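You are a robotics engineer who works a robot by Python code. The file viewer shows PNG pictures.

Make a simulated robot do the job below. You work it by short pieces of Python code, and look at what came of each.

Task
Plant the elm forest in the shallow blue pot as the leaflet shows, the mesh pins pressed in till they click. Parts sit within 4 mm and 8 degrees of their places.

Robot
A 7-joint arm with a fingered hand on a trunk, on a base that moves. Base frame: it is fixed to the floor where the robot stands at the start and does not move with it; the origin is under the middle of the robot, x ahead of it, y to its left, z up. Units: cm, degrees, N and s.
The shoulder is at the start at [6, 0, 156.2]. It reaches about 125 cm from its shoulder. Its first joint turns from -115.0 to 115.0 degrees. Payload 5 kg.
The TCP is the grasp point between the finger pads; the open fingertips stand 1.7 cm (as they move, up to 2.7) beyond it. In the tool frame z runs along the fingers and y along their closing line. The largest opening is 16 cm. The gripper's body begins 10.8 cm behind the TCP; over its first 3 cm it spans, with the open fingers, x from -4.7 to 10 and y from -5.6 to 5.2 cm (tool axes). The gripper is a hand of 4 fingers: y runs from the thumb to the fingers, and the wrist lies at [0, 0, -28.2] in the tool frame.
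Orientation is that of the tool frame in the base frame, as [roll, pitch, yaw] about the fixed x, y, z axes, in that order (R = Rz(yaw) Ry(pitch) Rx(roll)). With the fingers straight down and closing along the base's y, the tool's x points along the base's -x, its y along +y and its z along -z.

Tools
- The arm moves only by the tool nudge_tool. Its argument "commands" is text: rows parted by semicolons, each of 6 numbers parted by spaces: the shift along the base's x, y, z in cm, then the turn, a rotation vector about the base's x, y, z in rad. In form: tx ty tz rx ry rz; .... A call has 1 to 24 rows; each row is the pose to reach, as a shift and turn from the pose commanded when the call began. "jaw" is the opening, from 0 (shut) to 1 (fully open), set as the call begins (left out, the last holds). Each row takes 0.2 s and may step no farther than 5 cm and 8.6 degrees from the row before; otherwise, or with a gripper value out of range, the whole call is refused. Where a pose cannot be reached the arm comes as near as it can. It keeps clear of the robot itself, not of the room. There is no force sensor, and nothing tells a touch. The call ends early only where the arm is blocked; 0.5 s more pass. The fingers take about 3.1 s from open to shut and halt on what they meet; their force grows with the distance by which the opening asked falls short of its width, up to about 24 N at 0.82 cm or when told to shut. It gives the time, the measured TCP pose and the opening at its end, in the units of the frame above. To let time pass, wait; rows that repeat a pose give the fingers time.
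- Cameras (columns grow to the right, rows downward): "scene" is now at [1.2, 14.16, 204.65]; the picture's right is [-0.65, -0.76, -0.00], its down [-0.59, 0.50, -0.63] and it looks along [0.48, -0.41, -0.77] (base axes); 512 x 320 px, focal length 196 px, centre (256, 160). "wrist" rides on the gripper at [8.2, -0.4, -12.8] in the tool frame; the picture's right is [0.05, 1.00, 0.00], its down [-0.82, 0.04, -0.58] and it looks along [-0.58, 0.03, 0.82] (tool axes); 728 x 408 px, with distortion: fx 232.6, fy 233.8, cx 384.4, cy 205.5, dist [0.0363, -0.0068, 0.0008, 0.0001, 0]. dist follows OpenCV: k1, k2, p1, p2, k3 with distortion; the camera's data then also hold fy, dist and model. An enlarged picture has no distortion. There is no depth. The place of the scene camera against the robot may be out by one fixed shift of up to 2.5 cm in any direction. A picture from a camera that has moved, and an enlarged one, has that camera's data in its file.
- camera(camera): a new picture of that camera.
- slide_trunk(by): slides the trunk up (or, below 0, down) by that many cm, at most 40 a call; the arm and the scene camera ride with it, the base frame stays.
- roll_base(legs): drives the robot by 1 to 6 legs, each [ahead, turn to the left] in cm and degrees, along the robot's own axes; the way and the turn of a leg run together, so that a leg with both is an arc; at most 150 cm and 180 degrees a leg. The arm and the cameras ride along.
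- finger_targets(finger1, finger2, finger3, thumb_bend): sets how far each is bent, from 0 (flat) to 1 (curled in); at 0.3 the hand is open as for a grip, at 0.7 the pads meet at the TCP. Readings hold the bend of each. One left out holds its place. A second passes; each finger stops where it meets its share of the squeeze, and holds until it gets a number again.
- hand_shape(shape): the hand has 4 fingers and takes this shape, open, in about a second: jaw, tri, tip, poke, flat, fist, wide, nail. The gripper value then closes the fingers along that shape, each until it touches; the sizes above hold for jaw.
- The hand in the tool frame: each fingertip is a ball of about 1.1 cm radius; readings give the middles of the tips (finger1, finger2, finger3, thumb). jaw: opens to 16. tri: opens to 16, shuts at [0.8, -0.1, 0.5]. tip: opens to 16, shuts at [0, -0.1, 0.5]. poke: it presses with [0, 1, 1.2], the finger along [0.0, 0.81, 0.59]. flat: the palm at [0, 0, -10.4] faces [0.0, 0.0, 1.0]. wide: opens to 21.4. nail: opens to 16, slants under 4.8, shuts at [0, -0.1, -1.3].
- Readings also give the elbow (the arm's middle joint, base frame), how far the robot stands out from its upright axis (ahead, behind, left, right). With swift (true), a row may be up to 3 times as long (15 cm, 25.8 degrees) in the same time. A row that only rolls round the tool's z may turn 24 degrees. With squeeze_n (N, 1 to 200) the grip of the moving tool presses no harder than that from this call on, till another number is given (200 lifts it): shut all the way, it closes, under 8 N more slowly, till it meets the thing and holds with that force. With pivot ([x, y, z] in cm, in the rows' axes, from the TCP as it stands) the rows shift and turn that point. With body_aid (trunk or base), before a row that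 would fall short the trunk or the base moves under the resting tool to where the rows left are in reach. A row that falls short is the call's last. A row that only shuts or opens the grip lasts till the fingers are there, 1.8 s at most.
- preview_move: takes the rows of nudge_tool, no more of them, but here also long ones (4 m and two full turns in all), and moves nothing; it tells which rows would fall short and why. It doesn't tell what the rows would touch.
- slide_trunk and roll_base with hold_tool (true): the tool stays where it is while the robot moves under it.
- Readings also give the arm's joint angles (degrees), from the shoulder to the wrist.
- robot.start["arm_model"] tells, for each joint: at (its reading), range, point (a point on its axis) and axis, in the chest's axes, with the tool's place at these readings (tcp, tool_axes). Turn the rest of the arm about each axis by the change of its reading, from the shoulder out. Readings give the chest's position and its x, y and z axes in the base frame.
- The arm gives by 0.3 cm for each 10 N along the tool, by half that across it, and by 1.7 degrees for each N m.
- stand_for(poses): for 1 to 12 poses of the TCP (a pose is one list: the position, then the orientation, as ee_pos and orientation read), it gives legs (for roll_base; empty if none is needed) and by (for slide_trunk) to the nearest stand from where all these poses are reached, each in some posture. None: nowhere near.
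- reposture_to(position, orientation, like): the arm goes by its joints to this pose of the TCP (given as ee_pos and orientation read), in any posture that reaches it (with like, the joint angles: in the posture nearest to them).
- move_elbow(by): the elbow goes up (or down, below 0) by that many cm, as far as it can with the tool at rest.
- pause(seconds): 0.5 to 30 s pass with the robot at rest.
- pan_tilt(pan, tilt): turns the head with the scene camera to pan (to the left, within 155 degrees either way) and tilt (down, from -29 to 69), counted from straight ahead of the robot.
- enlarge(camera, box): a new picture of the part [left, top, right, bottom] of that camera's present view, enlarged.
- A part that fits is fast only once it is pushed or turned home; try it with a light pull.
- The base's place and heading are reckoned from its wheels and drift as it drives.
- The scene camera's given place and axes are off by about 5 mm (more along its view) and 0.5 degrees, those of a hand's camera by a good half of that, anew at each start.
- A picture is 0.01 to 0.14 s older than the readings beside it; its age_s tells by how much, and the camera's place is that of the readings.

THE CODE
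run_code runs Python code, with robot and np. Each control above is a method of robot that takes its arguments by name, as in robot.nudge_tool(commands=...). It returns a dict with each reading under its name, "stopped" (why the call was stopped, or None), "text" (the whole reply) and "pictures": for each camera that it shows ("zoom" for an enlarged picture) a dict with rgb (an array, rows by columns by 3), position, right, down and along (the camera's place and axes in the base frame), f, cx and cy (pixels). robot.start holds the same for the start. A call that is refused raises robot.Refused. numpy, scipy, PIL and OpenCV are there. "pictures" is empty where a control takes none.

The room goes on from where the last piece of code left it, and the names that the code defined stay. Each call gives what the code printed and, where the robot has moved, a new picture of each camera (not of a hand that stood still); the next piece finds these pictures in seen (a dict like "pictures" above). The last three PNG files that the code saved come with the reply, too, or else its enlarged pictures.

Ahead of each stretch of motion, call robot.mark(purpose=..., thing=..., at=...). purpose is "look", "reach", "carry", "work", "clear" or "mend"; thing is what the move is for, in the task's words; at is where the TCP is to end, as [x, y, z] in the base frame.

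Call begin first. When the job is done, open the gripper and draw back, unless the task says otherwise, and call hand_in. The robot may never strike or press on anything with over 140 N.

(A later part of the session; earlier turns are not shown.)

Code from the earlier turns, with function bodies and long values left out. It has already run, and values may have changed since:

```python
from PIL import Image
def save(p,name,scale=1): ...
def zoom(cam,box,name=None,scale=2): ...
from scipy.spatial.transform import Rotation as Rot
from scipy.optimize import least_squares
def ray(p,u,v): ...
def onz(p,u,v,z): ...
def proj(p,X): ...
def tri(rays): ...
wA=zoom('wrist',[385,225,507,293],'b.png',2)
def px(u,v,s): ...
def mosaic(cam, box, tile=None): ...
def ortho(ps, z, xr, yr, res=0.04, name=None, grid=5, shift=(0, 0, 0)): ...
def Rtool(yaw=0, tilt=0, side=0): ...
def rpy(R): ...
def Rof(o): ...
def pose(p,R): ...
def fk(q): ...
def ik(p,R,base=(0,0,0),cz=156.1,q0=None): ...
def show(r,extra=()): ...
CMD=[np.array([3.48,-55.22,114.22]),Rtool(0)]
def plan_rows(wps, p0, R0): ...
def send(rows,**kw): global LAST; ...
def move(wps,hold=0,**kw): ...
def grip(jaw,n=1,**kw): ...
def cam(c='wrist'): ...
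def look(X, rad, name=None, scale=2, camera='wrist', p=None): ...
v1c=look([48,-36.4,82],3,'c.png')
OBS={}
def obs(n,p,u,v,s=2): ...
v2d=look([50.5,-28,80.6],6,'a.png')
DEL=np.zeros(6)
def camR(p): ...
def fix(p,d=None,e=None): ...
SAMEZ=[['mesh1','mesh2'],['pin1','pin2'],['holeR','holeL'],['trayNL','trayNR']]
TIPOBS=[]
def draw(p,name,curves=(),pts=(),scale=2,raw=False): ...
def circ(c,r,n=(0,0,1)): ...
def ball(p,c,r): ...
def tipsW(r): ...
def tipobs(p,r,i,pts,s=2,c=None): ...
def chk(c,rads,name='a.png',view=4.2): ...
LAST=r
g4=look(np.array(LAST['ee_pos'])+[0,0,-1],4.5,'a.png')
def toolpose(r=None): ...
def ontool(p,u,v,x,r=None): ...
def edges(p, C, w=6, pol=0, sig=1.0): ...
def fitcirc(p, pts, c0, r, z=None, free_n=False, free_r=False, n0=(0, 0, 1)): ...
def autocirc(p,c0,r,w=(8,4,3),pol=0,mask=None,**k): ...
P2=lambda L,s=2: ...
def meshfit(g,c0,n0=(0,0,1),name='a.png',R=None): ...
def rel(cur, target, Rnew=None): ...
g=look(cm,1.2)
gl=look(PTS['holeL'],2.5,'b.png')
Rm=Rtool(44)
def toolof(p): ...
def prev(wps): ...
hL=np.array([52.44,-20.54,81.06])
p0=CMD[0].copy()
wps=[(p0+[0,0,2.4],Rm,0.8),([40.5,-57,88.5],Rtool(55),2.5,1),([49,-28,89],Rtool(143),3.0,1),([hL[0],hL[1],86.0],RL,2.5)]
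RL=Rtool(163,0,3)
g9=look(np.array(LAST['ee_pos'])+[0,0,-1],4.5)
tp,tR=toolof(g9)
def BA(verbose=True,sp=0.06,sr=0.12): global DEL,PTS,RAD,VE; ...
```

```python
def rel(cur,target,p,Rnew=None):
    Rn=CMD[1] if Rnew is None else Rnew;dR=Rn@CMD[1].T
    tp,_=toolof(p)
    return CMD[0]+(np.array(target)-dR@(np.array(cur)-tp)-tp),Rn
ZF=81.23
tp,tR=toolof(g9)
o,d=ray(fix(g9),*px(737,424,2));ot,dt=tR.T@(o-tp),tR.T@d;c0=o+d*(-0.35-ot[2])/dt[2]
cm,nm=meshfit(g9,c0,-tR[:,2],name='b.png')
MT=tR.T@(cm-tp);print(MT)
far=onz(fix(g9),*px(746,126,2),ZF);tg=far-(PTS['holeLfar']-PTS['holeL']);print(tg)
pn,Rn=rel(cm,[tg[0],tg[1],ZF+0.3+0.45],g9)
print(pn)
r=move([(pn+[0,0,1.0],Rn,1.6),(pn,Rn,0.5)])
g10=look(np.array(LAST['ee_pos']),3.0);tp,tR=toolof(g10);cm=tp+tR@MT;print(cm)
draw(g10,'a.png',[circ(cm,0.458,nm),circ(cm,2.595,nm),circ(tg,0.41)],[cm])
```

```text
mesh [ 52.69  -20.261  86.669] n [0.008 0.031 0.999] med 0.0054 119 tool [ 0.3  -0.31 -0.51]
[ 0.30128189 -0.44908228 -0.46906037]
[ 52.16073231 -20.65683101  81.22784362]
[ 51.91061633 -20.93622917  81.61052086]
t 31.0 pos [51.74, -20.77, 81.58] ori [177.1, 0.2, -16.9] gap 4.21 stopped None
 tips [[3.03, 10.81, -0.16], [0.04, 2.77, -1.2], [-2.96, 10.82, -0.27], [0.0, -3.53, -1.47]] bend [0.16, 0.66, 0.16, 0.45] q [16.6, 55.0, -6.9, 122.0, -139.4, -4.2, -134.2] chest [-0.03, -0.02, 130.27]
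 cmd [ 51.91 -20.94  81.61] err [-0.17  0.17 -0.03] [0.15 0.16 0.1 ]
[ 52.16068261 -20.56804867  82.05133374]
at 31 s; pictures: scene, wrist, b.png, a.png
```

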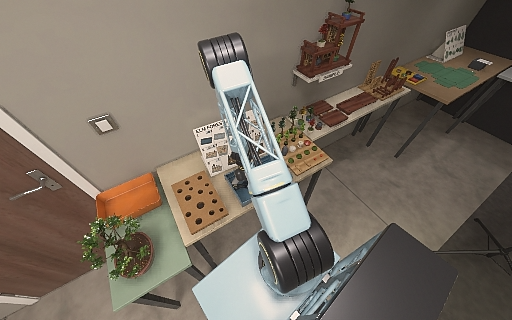

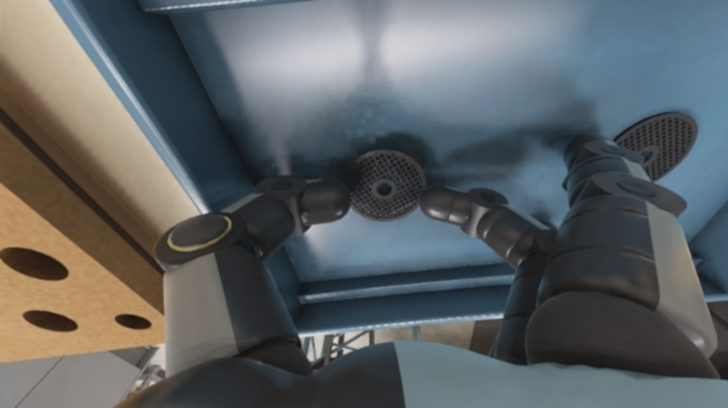

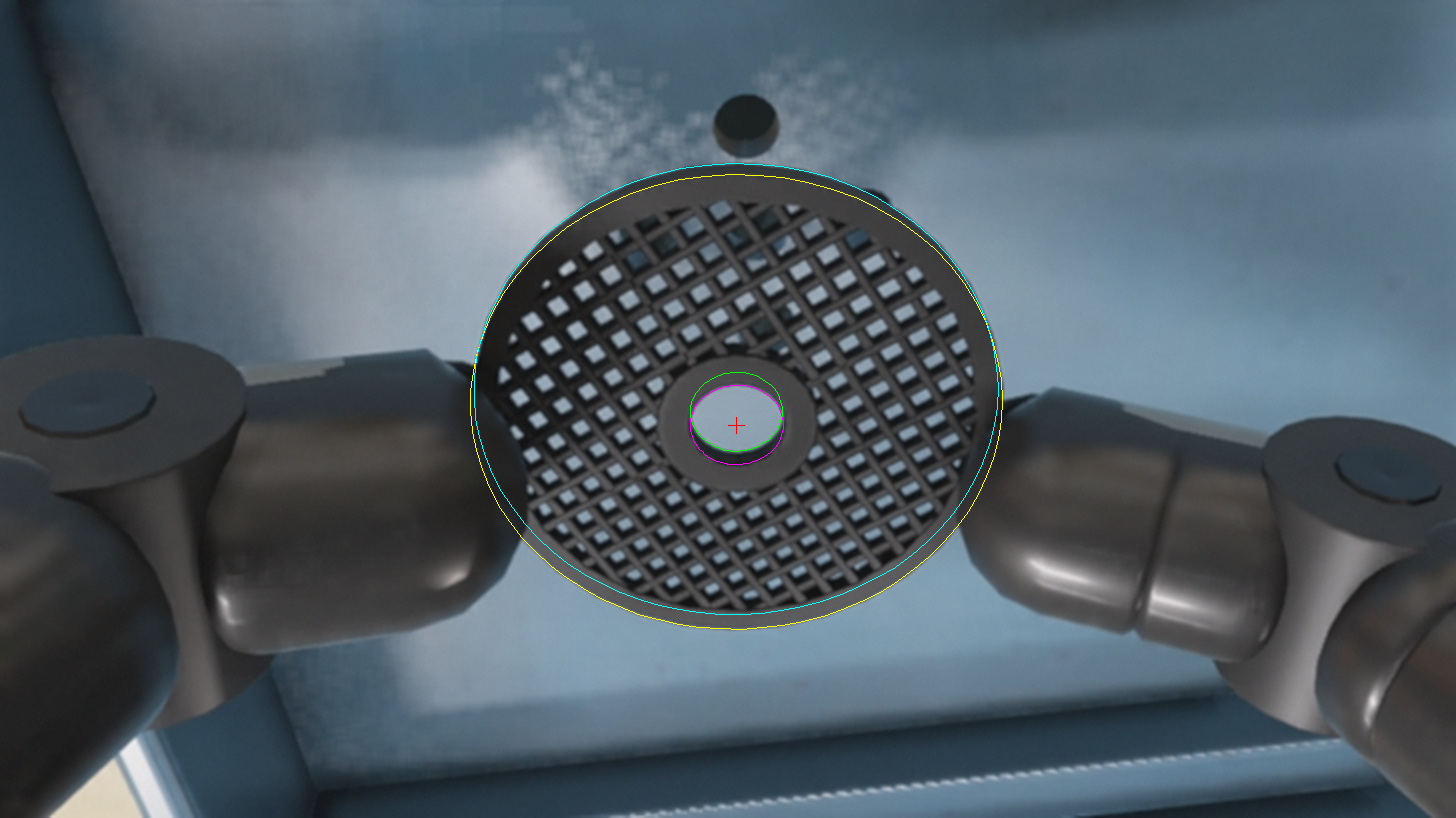

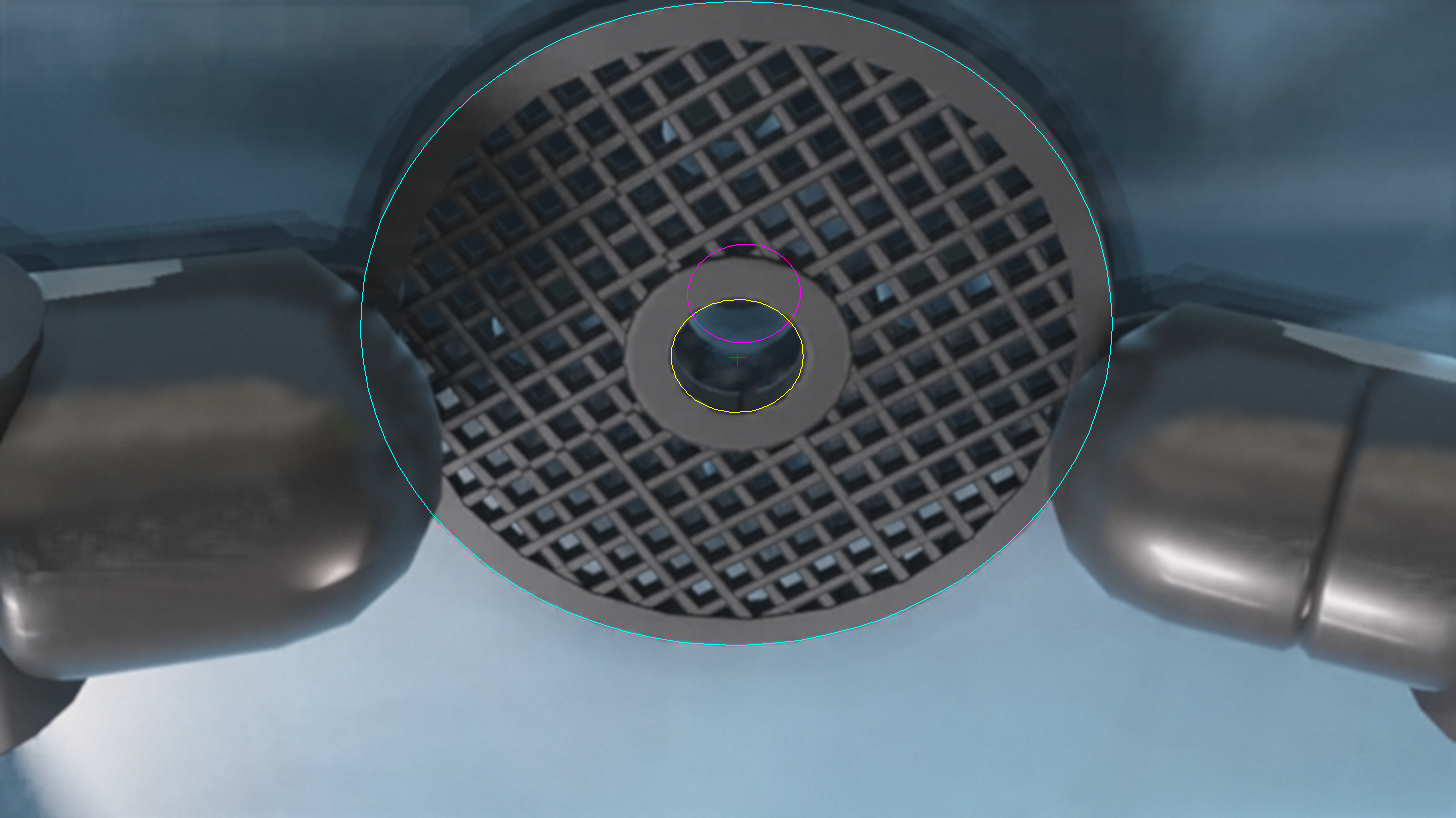

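```python
p0=CMD[0]+[-0.1,0.0,-0.33];Rn=CMD[1]
r=send([(p0,Rn)])
robot.mark(purpose='clear',thing='mesh',at=[51.8,-20.9,84.8])
r=send([(p0+[0,0,d],Rn) for d in (0.15,0.45,0.7,1.0,2.0,3.5)],jaw=6.0/16)
def bright(g,name,k=2): Image.fromarray(np.clip(g['rgb'].astype(float)*k,0,255).astype(np.uint8)).resize((1456,818),Image.LANCZOS).save(name)
g11=look([52.19,-20.65,81.5],1.2);bright(g11,'a.png')
```

```text
t 31.6 pos [51.65, -20.79, 81.3] ori [176.9, 0.1, -16.8] gap 4.21 stopped None
 tips [[3.04, 10.86, -0.36], [0.04, 2.77, -1.2], [-2.96, 10.82, -0.27], [0.0, -3.53, -1.47]] bend [0.16, 0.66, 0.16, 0.45] q [16.8, 55.3, -6.6, 122.0, -139.4, -3.6, -134.3] chest [-0.03, 0.01, 130.27]
 cmd [ 51.81 -20.94  81.28] err [-0.16  0.15  0.02] [-0.07  0.12  0.2 ]
t 33.2 pos [51.66, -20.95, 84.79] ori [177.0, 0.1, -16.8] gap 6.04 stopped None
 tips [[3.02, 12.43, -1.36], [-0.01, 3.97, -0.37], [-2.95, 12.38, -1.54], [-0.01, -4.32, -0.34]] bend [0.02, 0.57, 0.01, 0.42] q [14.6, 51.3, -9.4, 123.7, -139.6, -6.9, -133.8] chest [-0.01, -0.02, 130.27]
 cmd [ 51.81 -20.94  84.78] err [-0.15 -0.01  0.01] [0.03 0.1  0.2 ]
at 33 s; pictures: scene, wrist, a.png
```

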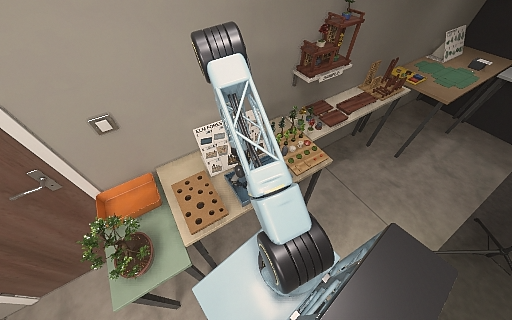

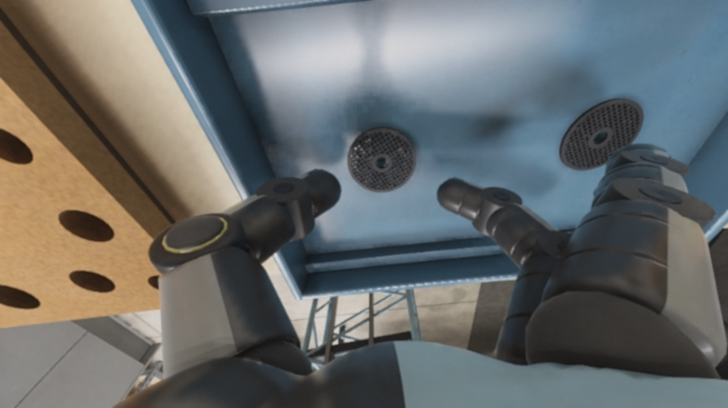

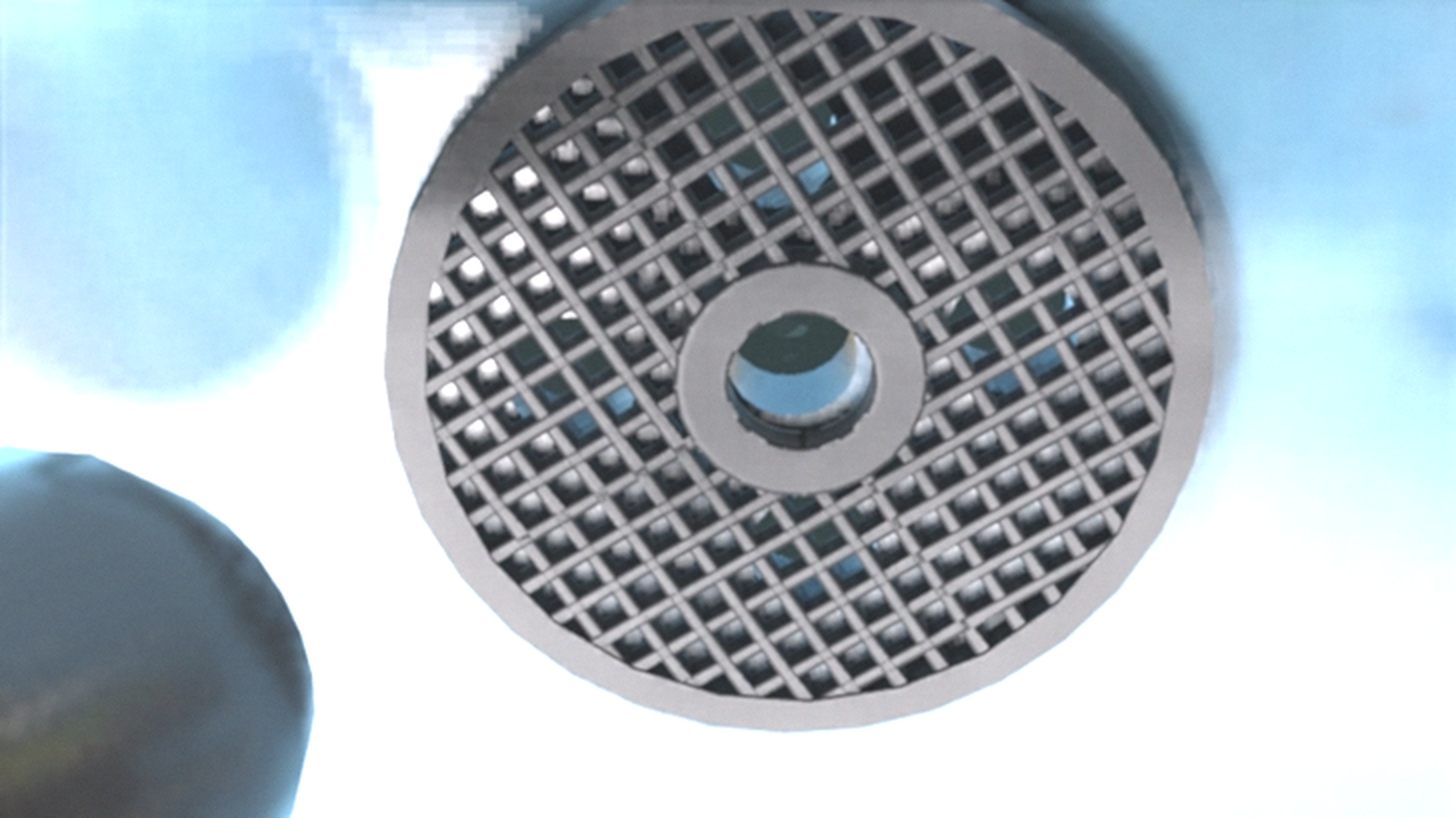

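```python
obs('meshL',g11,801,379)
gR=look([49.85,-36.37,81.5],3.5,'b.png')
robot.mark(purpose='reach',thing='mesh pin',at=[38.74,-66.0,81.6])
Rq=Rtool(138);P1=PTS['pin1'].copy()
r=move([([49.5,-24,88.5],Rtool(160),3.5,1),([40,-46,88.5],Rtool(148),4.5,1),([38.8,-64,87.5],Rtool(139),4.0,1),([P1[0],P1[1],84.3],Rq,2.2)],jaw=2.9/16,hold=1)
g12=look(P1,3.0);T=tipsW(LAST)
draw(g12,'a.png',[circ(P1,0.8),circ(P1-[0,0,1.0],0.8),ball(g12,T[3],1.2),ball(g12,T[1],1.07)],[P1])
```

```text
t 36.7 pos [38.7, -65.99, 84.08] ori [180.0, 0.0, -42.0] gap 3.09 stopped None
 tips [[3.01, 12.44, -1.5], [0.12, 2.44, -1.17], [-3.05, 12.35, -1.37], [-0.01, -2.66, -1.45]] bend [0.02, 0.68, 0.01, 0.53] q [47.8, 65.3, -23.7, 86.8, -141.7, -36.2, -138.7] chest [-0.02, -0.07, 130.27]
 cmd [ 38.74 -66.    84.3 ] err [-0.04  0.01 -0.22] [-0.  0.  0.]
at 37 s; pictures: scene, wrist, b.png, a.png
```

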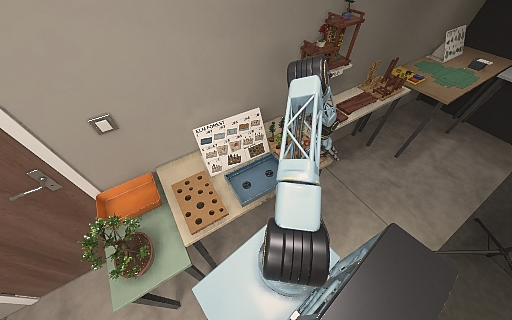

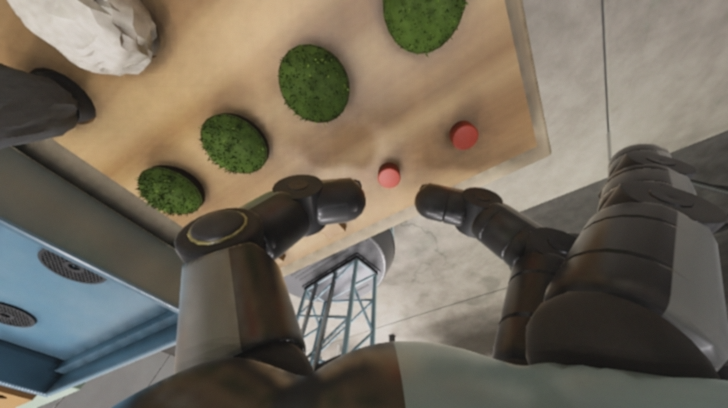

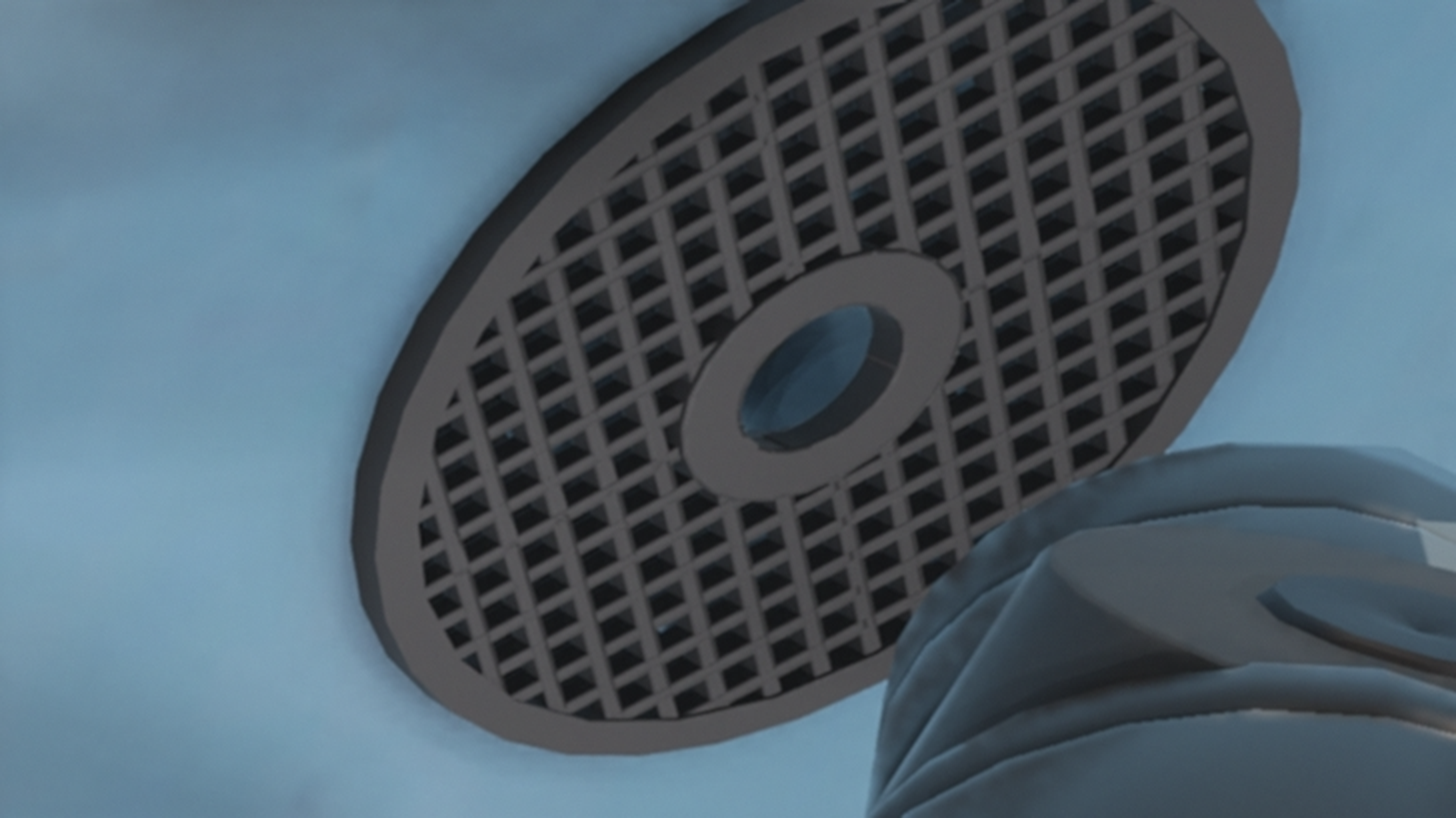

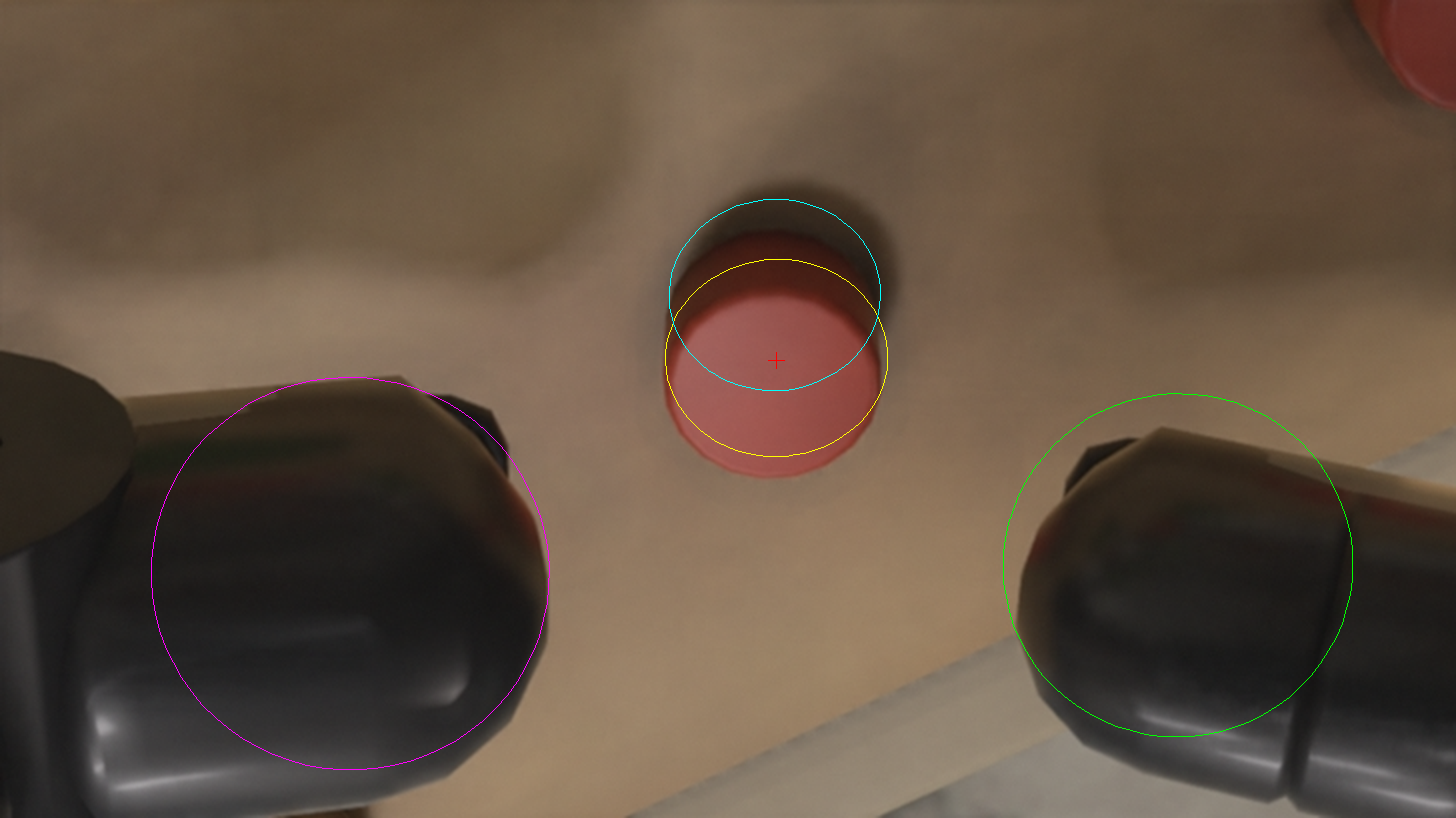

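```python
obs('pin1',g12,772,383);obs('meshR',gR,822,375)
g13=look(PTS['pin2'],2.0,'a.png')
V4=mosaic('wrist',[0,0,560,330])
g14=zoom('wrist',[120,20,410,230],'b.png')
Image.open('a.png').save('a.png');Image.open('b.png').save('b.png')
SAMEZ.append(['meshR','meshL'])
BA()
```

```text
cost 22.7 dof 69 DEL [-0.24   0.235  0.163 -0.314 -0.301 -0.004] sd [0.046 0.054 0.091 0.099 0.102 0.128] rad [1.071 1.186]
  view [ -4.71 -55.7  127.05] [ 0.02 -0.01  0.    0.01 -0.02 -0.1 ]
  view [ 21.99 -55.72 118.86] [ 0.01 -0.    0.04 -0.03 -0.03  0.05]
  view [ 33.99 -65.6   97.91] [-0.04  0.01 -0.06  0.01  0.01 -0.03]
  view [ 34.32 -58.31 103.3 ] [-0.01  0.08  0.02 -0.01 -0.02  0.02]
  view [ 41.62 -35.34  97.75] [ 0.03 -0.1   0.01 -0.02 -0.01  0.01]
  view [ 41.71 -35.9   97.35] [-0.05  0.03  0.01  0.02  0.01  0.05]
  view [ 44.96 -71.06  96.97] [ 0.02 -0.04 -0.02 -0.   -0.   -0.  ]
  view [ 59.73 -22.34  97.54] [ 0. -0.  0. -0. -0.  0.]
  view [ 60.48 -21.96  98.99] [ 0.01  0.03 -0.    0.01 -0.    0.  ]
  mesh1 [ 40.61 -52.85  82.76] [0.04 0.04 0.11]
  mesh2 [ 39.62 -59.54  82.76] [0.04 0.04 0.11]
  pin2 [ 37.91 -71.38  82.73] [0.06 0.05 0.11]
  pin1 [ 38.67 -65.95  82.73] [0.04 0.04 0.11]
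  holeR [ 49.72 -36.45  81.26] [0.04 0.04 0.1 ]
  holeL [ 52.19 -20.65  81.26] [0.05 0.05 0.11]
  trayNL [ 37.75 -48.22  81.66] [0.04 0.04 0.11]
  trayNR [ 33.98 -74.91  81.66] [0.08 0.07 0.11]
  tabNL [ 37.71 -48.25  80.3 ] [0.07 0.05 0.15]
  holeLfar [ 53.57 -20.86  81.26] [0.05 0.04 0.1 ]
  holeLright [ 51.98 -22.02  81.26] [0.05 0.05 0.11]
  holeLnear [ 50.81 -20.44  81.26] [0.05 0.05 0.11]
  holeRnear [ 48.33 -36.23  81.26] [0.04 0.04 0.1 ]
  meshR [ 49.73 -36.29  81.61] [0.05 0.05 0.12]
at 37 s; pictures: a.png, b.png
```

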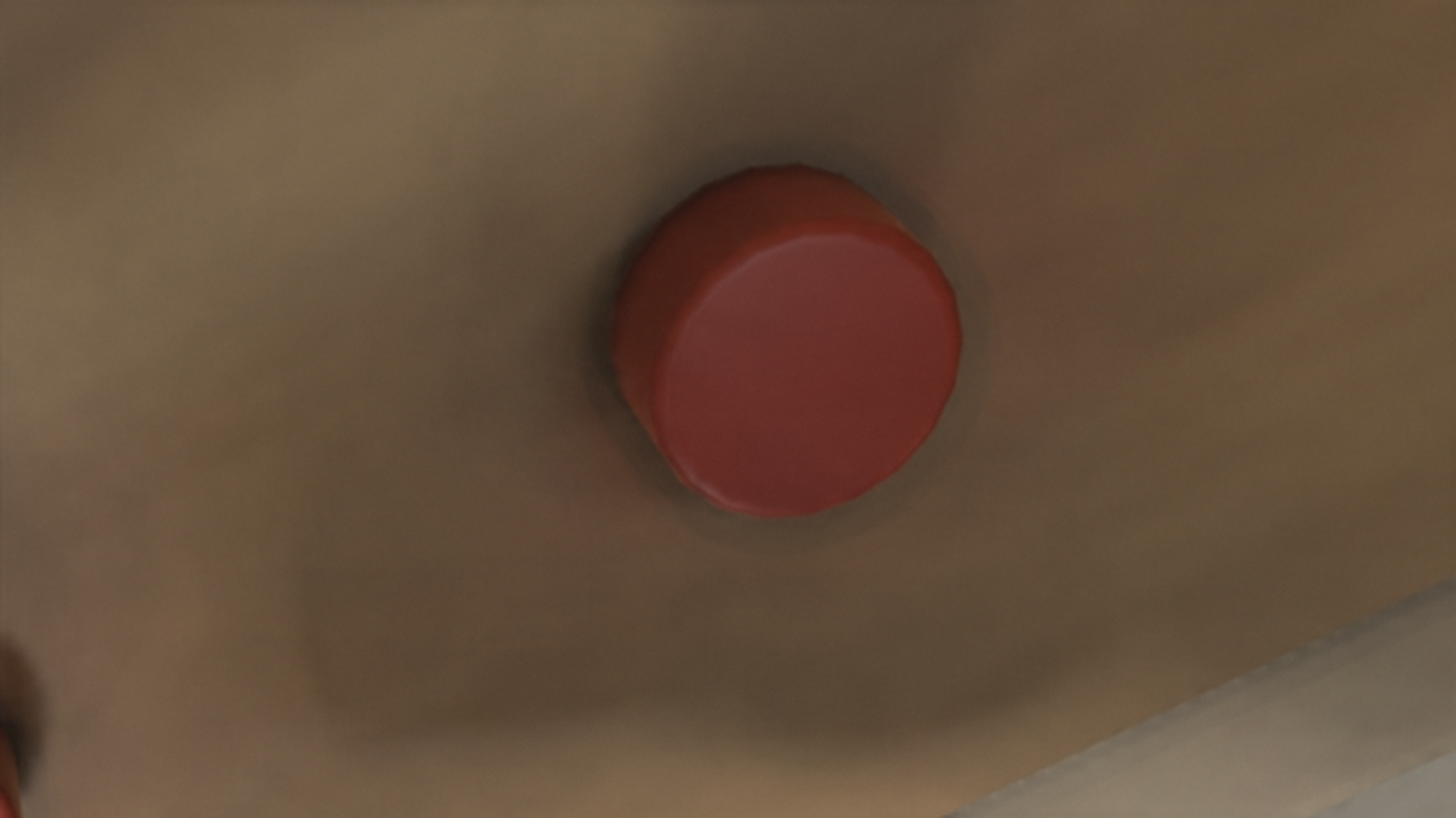

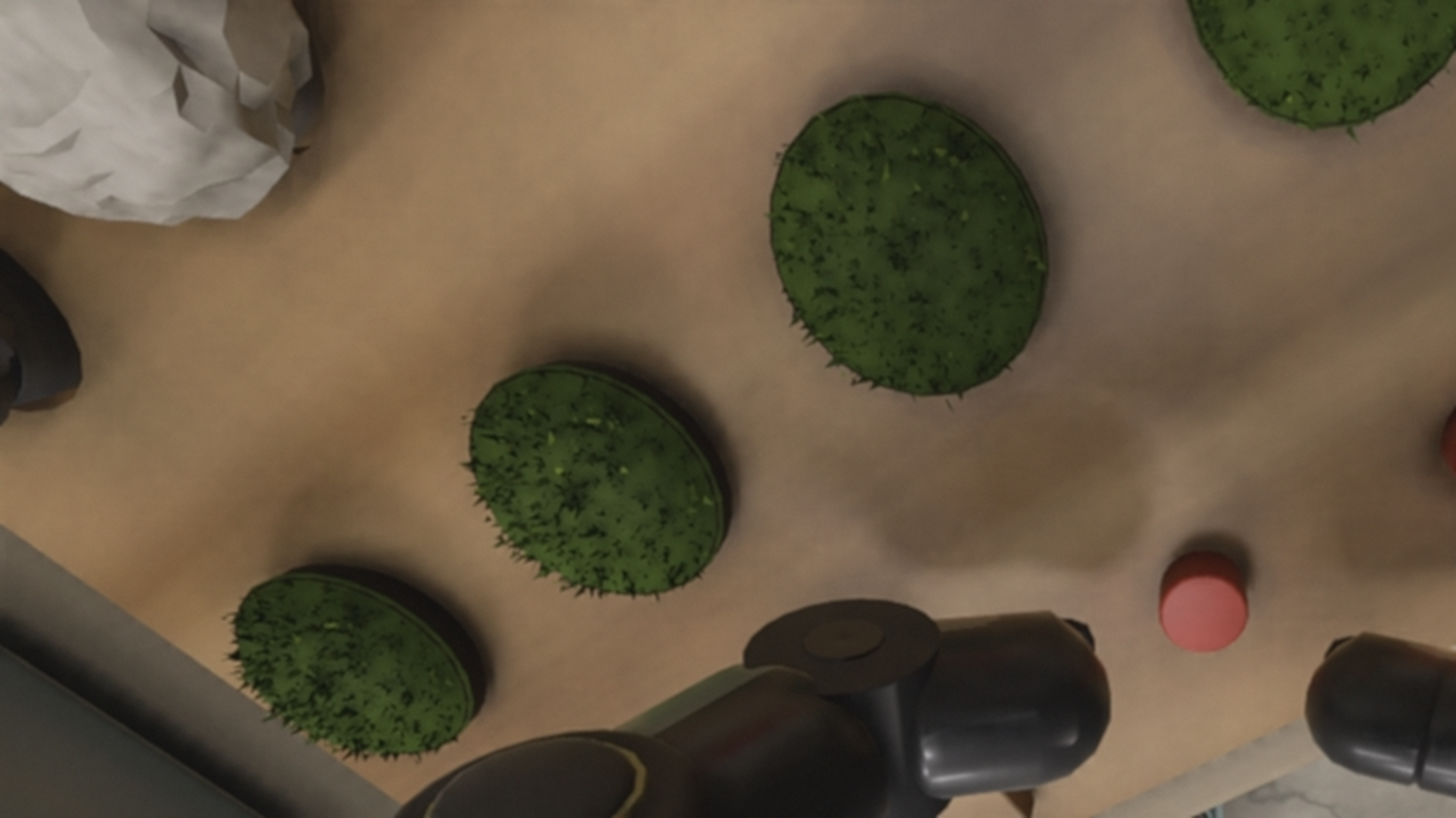

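```python
obs('pin2',g13,807,371)
ZT=81.66
c=onz(fix(g12),*px(772,383,2),82.73);tp,tR=toolof(g12)
p0=CMD[0]+(c-tp)+0.05*Rq[:,1];p0[2]=CMD[0][2]+(ZT-0.05-tp[2]);print(p0,tp)
r=move([(p0+[0,0,1.0],Rq,1.6),(p0,Rq,0.5)])
r=grip(0,squeeze_n=8)
g15=look(c,2.0,'a.png')
```

```text
[ 38.82060205 -66.01603729  81.77161458] [ 38.53192906 -65.92925237  84.13838542]
t 37.7 pos [38.82, -66.07, 81.54] ori [180.0, -0.1, -42.0] gap 3.09 stopped None
 tips [[3.01, 12.44, -1.5], [0.12, 2.44, -1.17], [-3.05, 12.35, -1.37], [-0.01, -2.66, -1.45]] bend [0.02, 0.68, 0.01, 0.53] q [48.2, 67.6, -23.1, 85.4, -141.0, -35.1, -138.9] chest [-0.04, -0.03, 130.28]
 cmd [ 38.82 -66.02  81.77] err [-0.   -0.05 -0.23] [-0.07 -0.07  0.  ]
t 39.4 pos [38.82, -66.1, 81.59] ori [180.0, -0.1, -42.0] gap 1.05 stopped None
 tips [[2.99, 11.43, -0.64], [-0.01, 1.34, -1.24], [-2.98, 11.4, -0.6], [0.04, -1.9, -1.51]] bend [0.11, 0.73, 0.11, 0.57] q [48.2, 67.5, -23.1, 85.4, -141.0, -35.2, -138.9] chest [-0.04, -0.05, 130.28]
 cmd [ 38.82 -66.02  81.77] err [-0.   -0.08 -0.18] [-0.07 -0.07  0.  ]
at 39 s; pictures: scene, wrist, a.png
```

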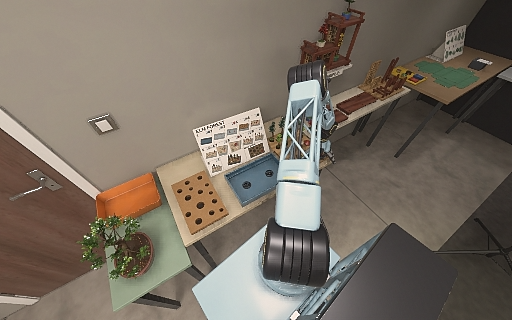

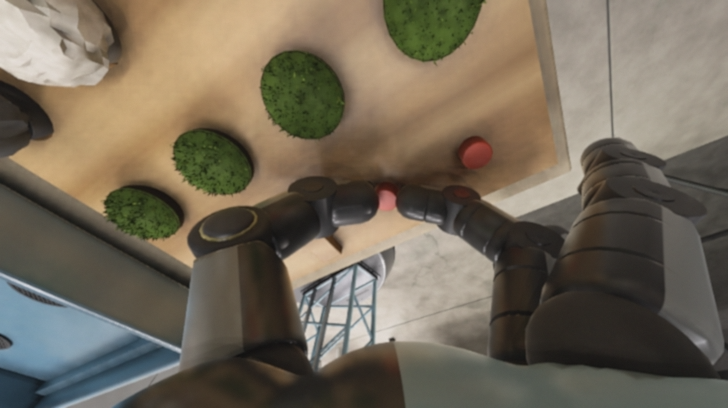

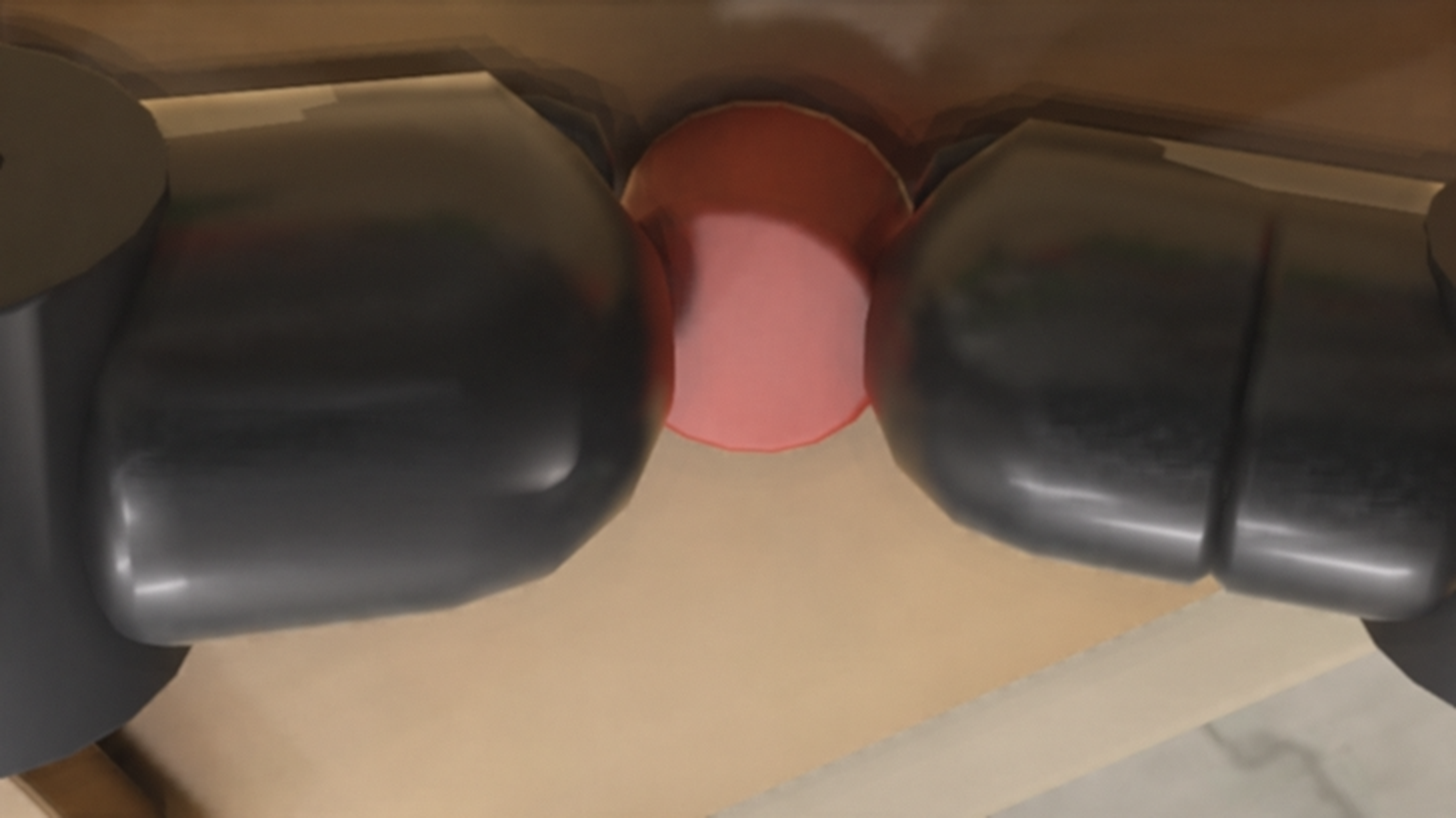

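```python
robot.mark(purpose='carry',thing='mesh pin',at=[52.19,-20.65,81.6])
p0=CMD[0].copy()
r=move([(p0+[0,0,2.4],Rq,0.8),(p0+[0,0,4.5],Rq,2.1)])
g16=look(np.array(LAST['ee_pos']),2.0,'a.png')
```

```text
t 40.8 pos [38.81, -65.9, 86.19] ori [180.0, -0.1, -42.0] gap 0.68 stopped None
 tips [[2.98, 9.49, 0.52], [-0.05, 1.14, -1.15], [-2.9, 9.78, 0.32], [-0.05, -1.89, -1.34]] bend [0.26, 0.74, 0.24, 0.58] q [47.0, 63.6, -24.7, 87.7, -141.8, -37.3, -138.5] chest [-0.04, -0.05, 130.27]
 cmd [ 38.82 -66.02  86.27] err [-0.01  0.12 -0.08] [-0.07 -0.07  0.  ]
at 41 s; pictures: scene, wrist, a.png
```

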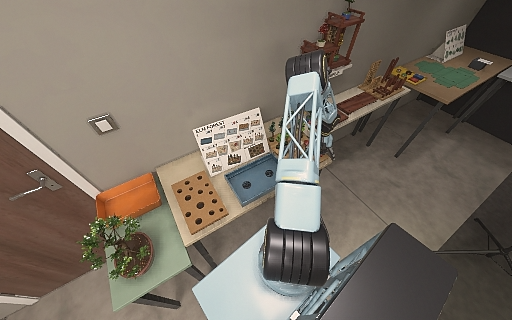

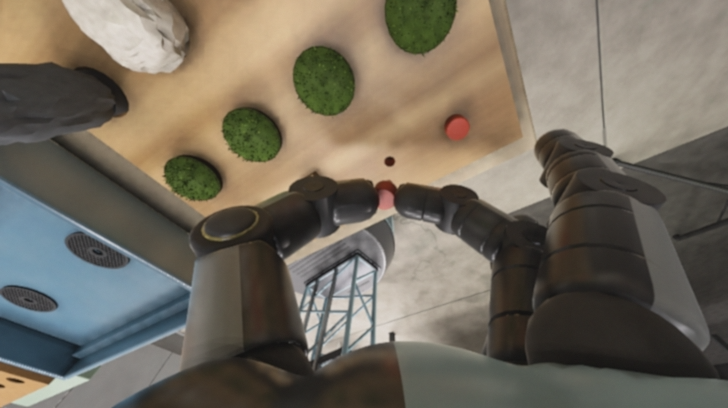

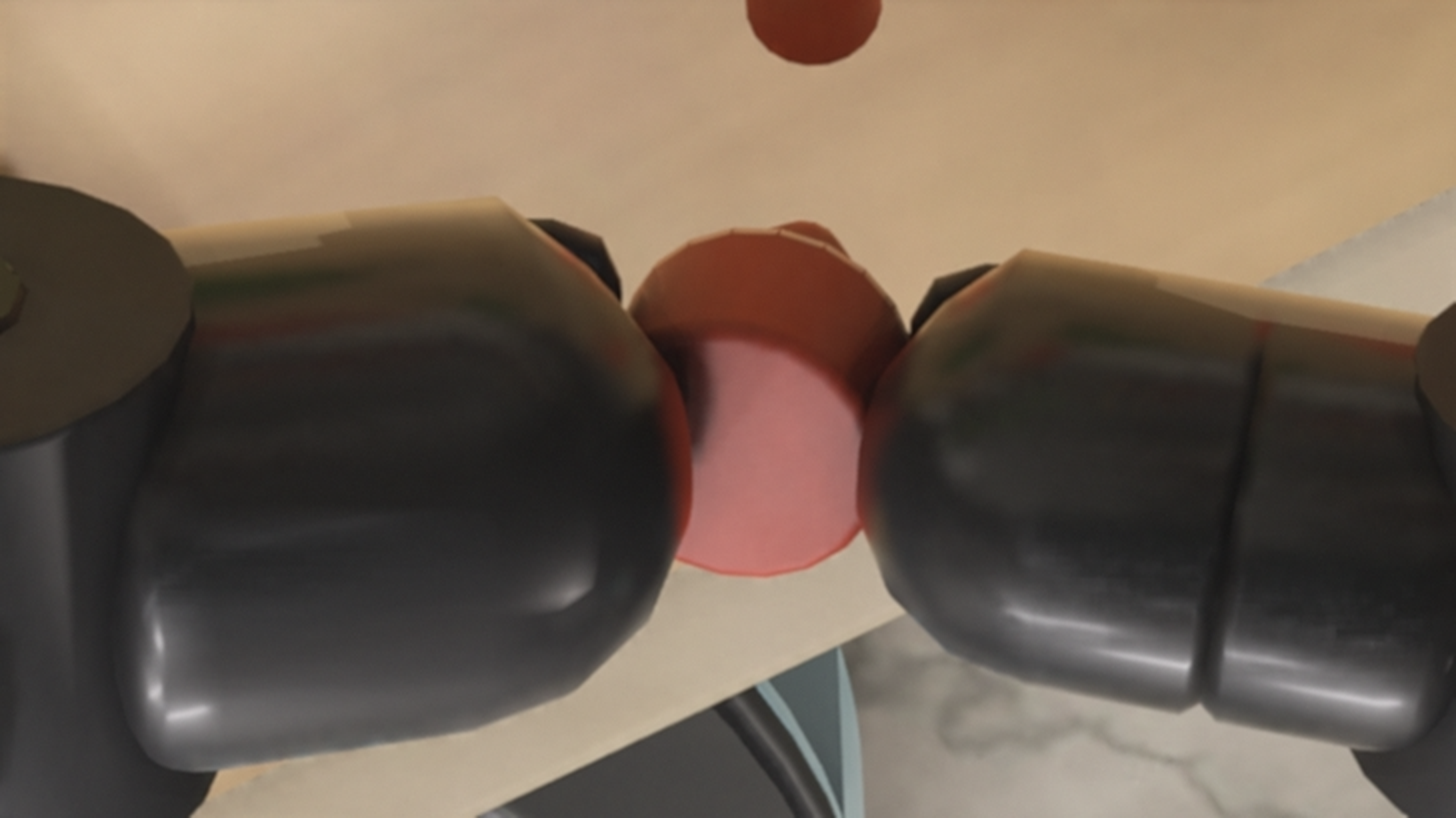

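```python
def pinfit(g,top,bot,c0,H=1.0,r=0.79,name='a.png',L=1.0,tip=None):
    q=fix(g);O=q['position'];D1=np.array([ray(q,*px(*a,2))[1] for a in top]);D2=np.array([ray(q,*px(*a,2))[1] for a in bot])
    tp,tR=toolof(g);zt=(tR.T@(c0-tp))[2]
    def f(x):
        n=np.array([x[3],x[4],1]);n/=np.linalg.norm(n);c=x[:3];res=[]
        for D,cc,rr in ((D1,c,r-0.02),(D2,c-H*n,r)):
            X=O+D*(((cc-O)@n)/(D@n))[:,None];res+=list(np.linalg.norm(X-cc,axis=1)-rr)
        return np.r_[res,0.15*((tR.T@(c-tp))[2]-zt)]
    s=least_squares(f,np.r_[c0,0,0]);c=s.x[:3];n=np.array([s.x[3],s.x[4],1]);n/=np.linalg.norm(n)
    print('top',c.round(3),'n',n.round(3),'tool c',(tR.T@(c-tp)).round(2),'tool n',(tR.T@n).round(3),'res',np.abs(s.fun).max().round(3))
    if name: draw(g,name,[circ(c,r-0.02,n),circ(c-H*n,r,n),circ(c-(H+L)*n,0.3,n)],[c])
    return c,n
# in the tray (upright) first, to learn the sizes
for H in (0.95,1.0,1.07):
    pinfit(g12,[(772,289),(700,315),(845,315),(667,385),(880,385),(772,478),(700,455),(845,455)],[(772,230),(710,250),(835,250),(678,292),(868,290)],np.array([38.67,-65.95,82.73]),H=H,name=None)
    pinfit(g15,[(740,213),(790,220),(835,243),(668,430),(715,447),(765,452),(820,441),(865,408)],[(768,100),(720,107),(665,137),(628,185),(825,113),(875,150),(905,190)],np.array([38.67,-65.95,82.73]),H=H,name=None)
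tp,tR=toolof(g16)
c,n=pinfit(g16,[(730,335),(785,345),(835,385),(680,560),(720,573),(765,576),(820,562),(860,530)],[(762,229),(712,235),(660,266),(632,308),(825,245),(872,282),(903,325)],tp+tR@[0,-0.2,-1.05])
```

```text
top [ 38.606 -65.885  82.696] n [ 0.027 -0.004  1.   ] tool c [ 0.03 -0.08  1.44] tool n [ 0.022 -0.014 -1.   ] res 0.015
top [ 38.854 -65.763  82.712] n [0.056 0.149 0.987] tool c [-0.12 -0.35 -1.09] tool n [-0.059 -0.148 -0.987] res 0.024
top [ 38.585 -65.869  82.651] n [ 0.041 -0.015  0.999] tool c [-0.   -0.08  1.49] tool n [ 0.04  -0.015 -0.999] res 0.017
top [ 38.787 -65.714  82.597] n [0.058 0.13  0.99 ] tool c [-0.2  -0.34 -0.98] tool n [-0.044 -0.136 -0.99 ] res 0.023
top [ 38.561 -65.851  82.599] n [ 0.059 -0.03   0.998] tool c [-0.03 -0.08  1.54] tool n [ 0.064 -0.016 -0.998] res 0.025
top [ 38.703 -65.652  82.452] n [0.065 0.105 0.992] tool c [-0.31 -0.33 -0.83] tool n [-0.022 -0.122 -0.992] res 0.042
top [ 38.822 -65.522  86.902] n [0.111 0.169 0.979] tool c [-0.22 -0.49 -0.82] tool n [-0.031 -0.199 -0.979] res 0.035
at 41 s; pictures: a.png
```

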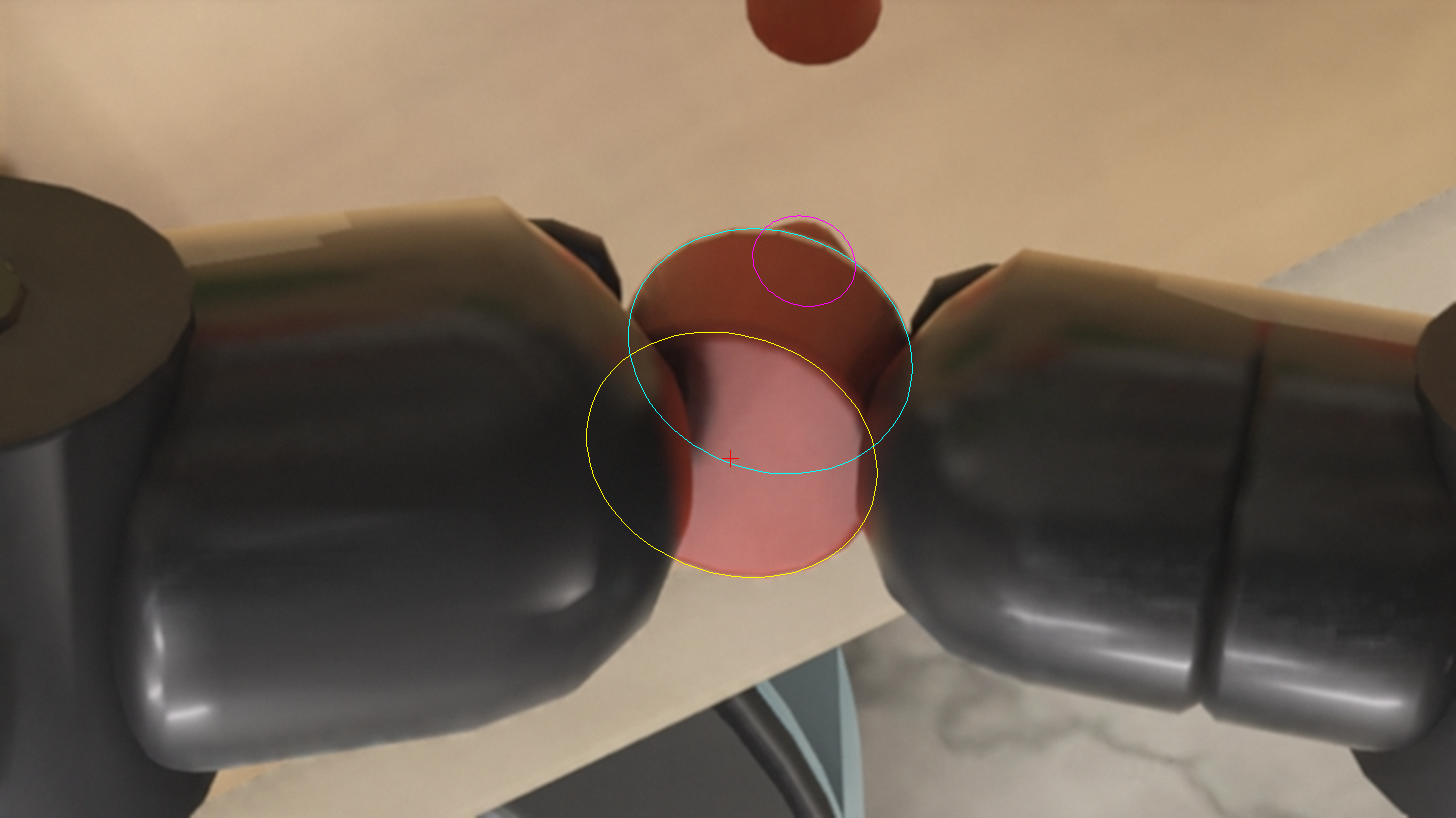

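```python
r=robot.finger_targets(finger1=0,finger3=0);LAST=r;show(r)
g17=look(np.array(LAST['ee_pos']),2.0,'a.png')
```

```text
t 41.8 pos [38.83, -65.9, 86.17] ori [180.0, -0.1, -42.0] gap 11.66 stopped None
 tips [[3.02, 10.84, -0.21], [-0.05, 1.14, -1.15], [-2.98, 10.7, -0.12], [-0.05, -1.89, -1.34]] bend [0.15, 0.74, 0.16, 0.58] q [47.0, 63.6, -24.7, 87.6, -141.8, -37.3, -138.5] chest [-0.03, -0.05, 130.27]
at 42 s; pictures: scene, wrist, a.png
```

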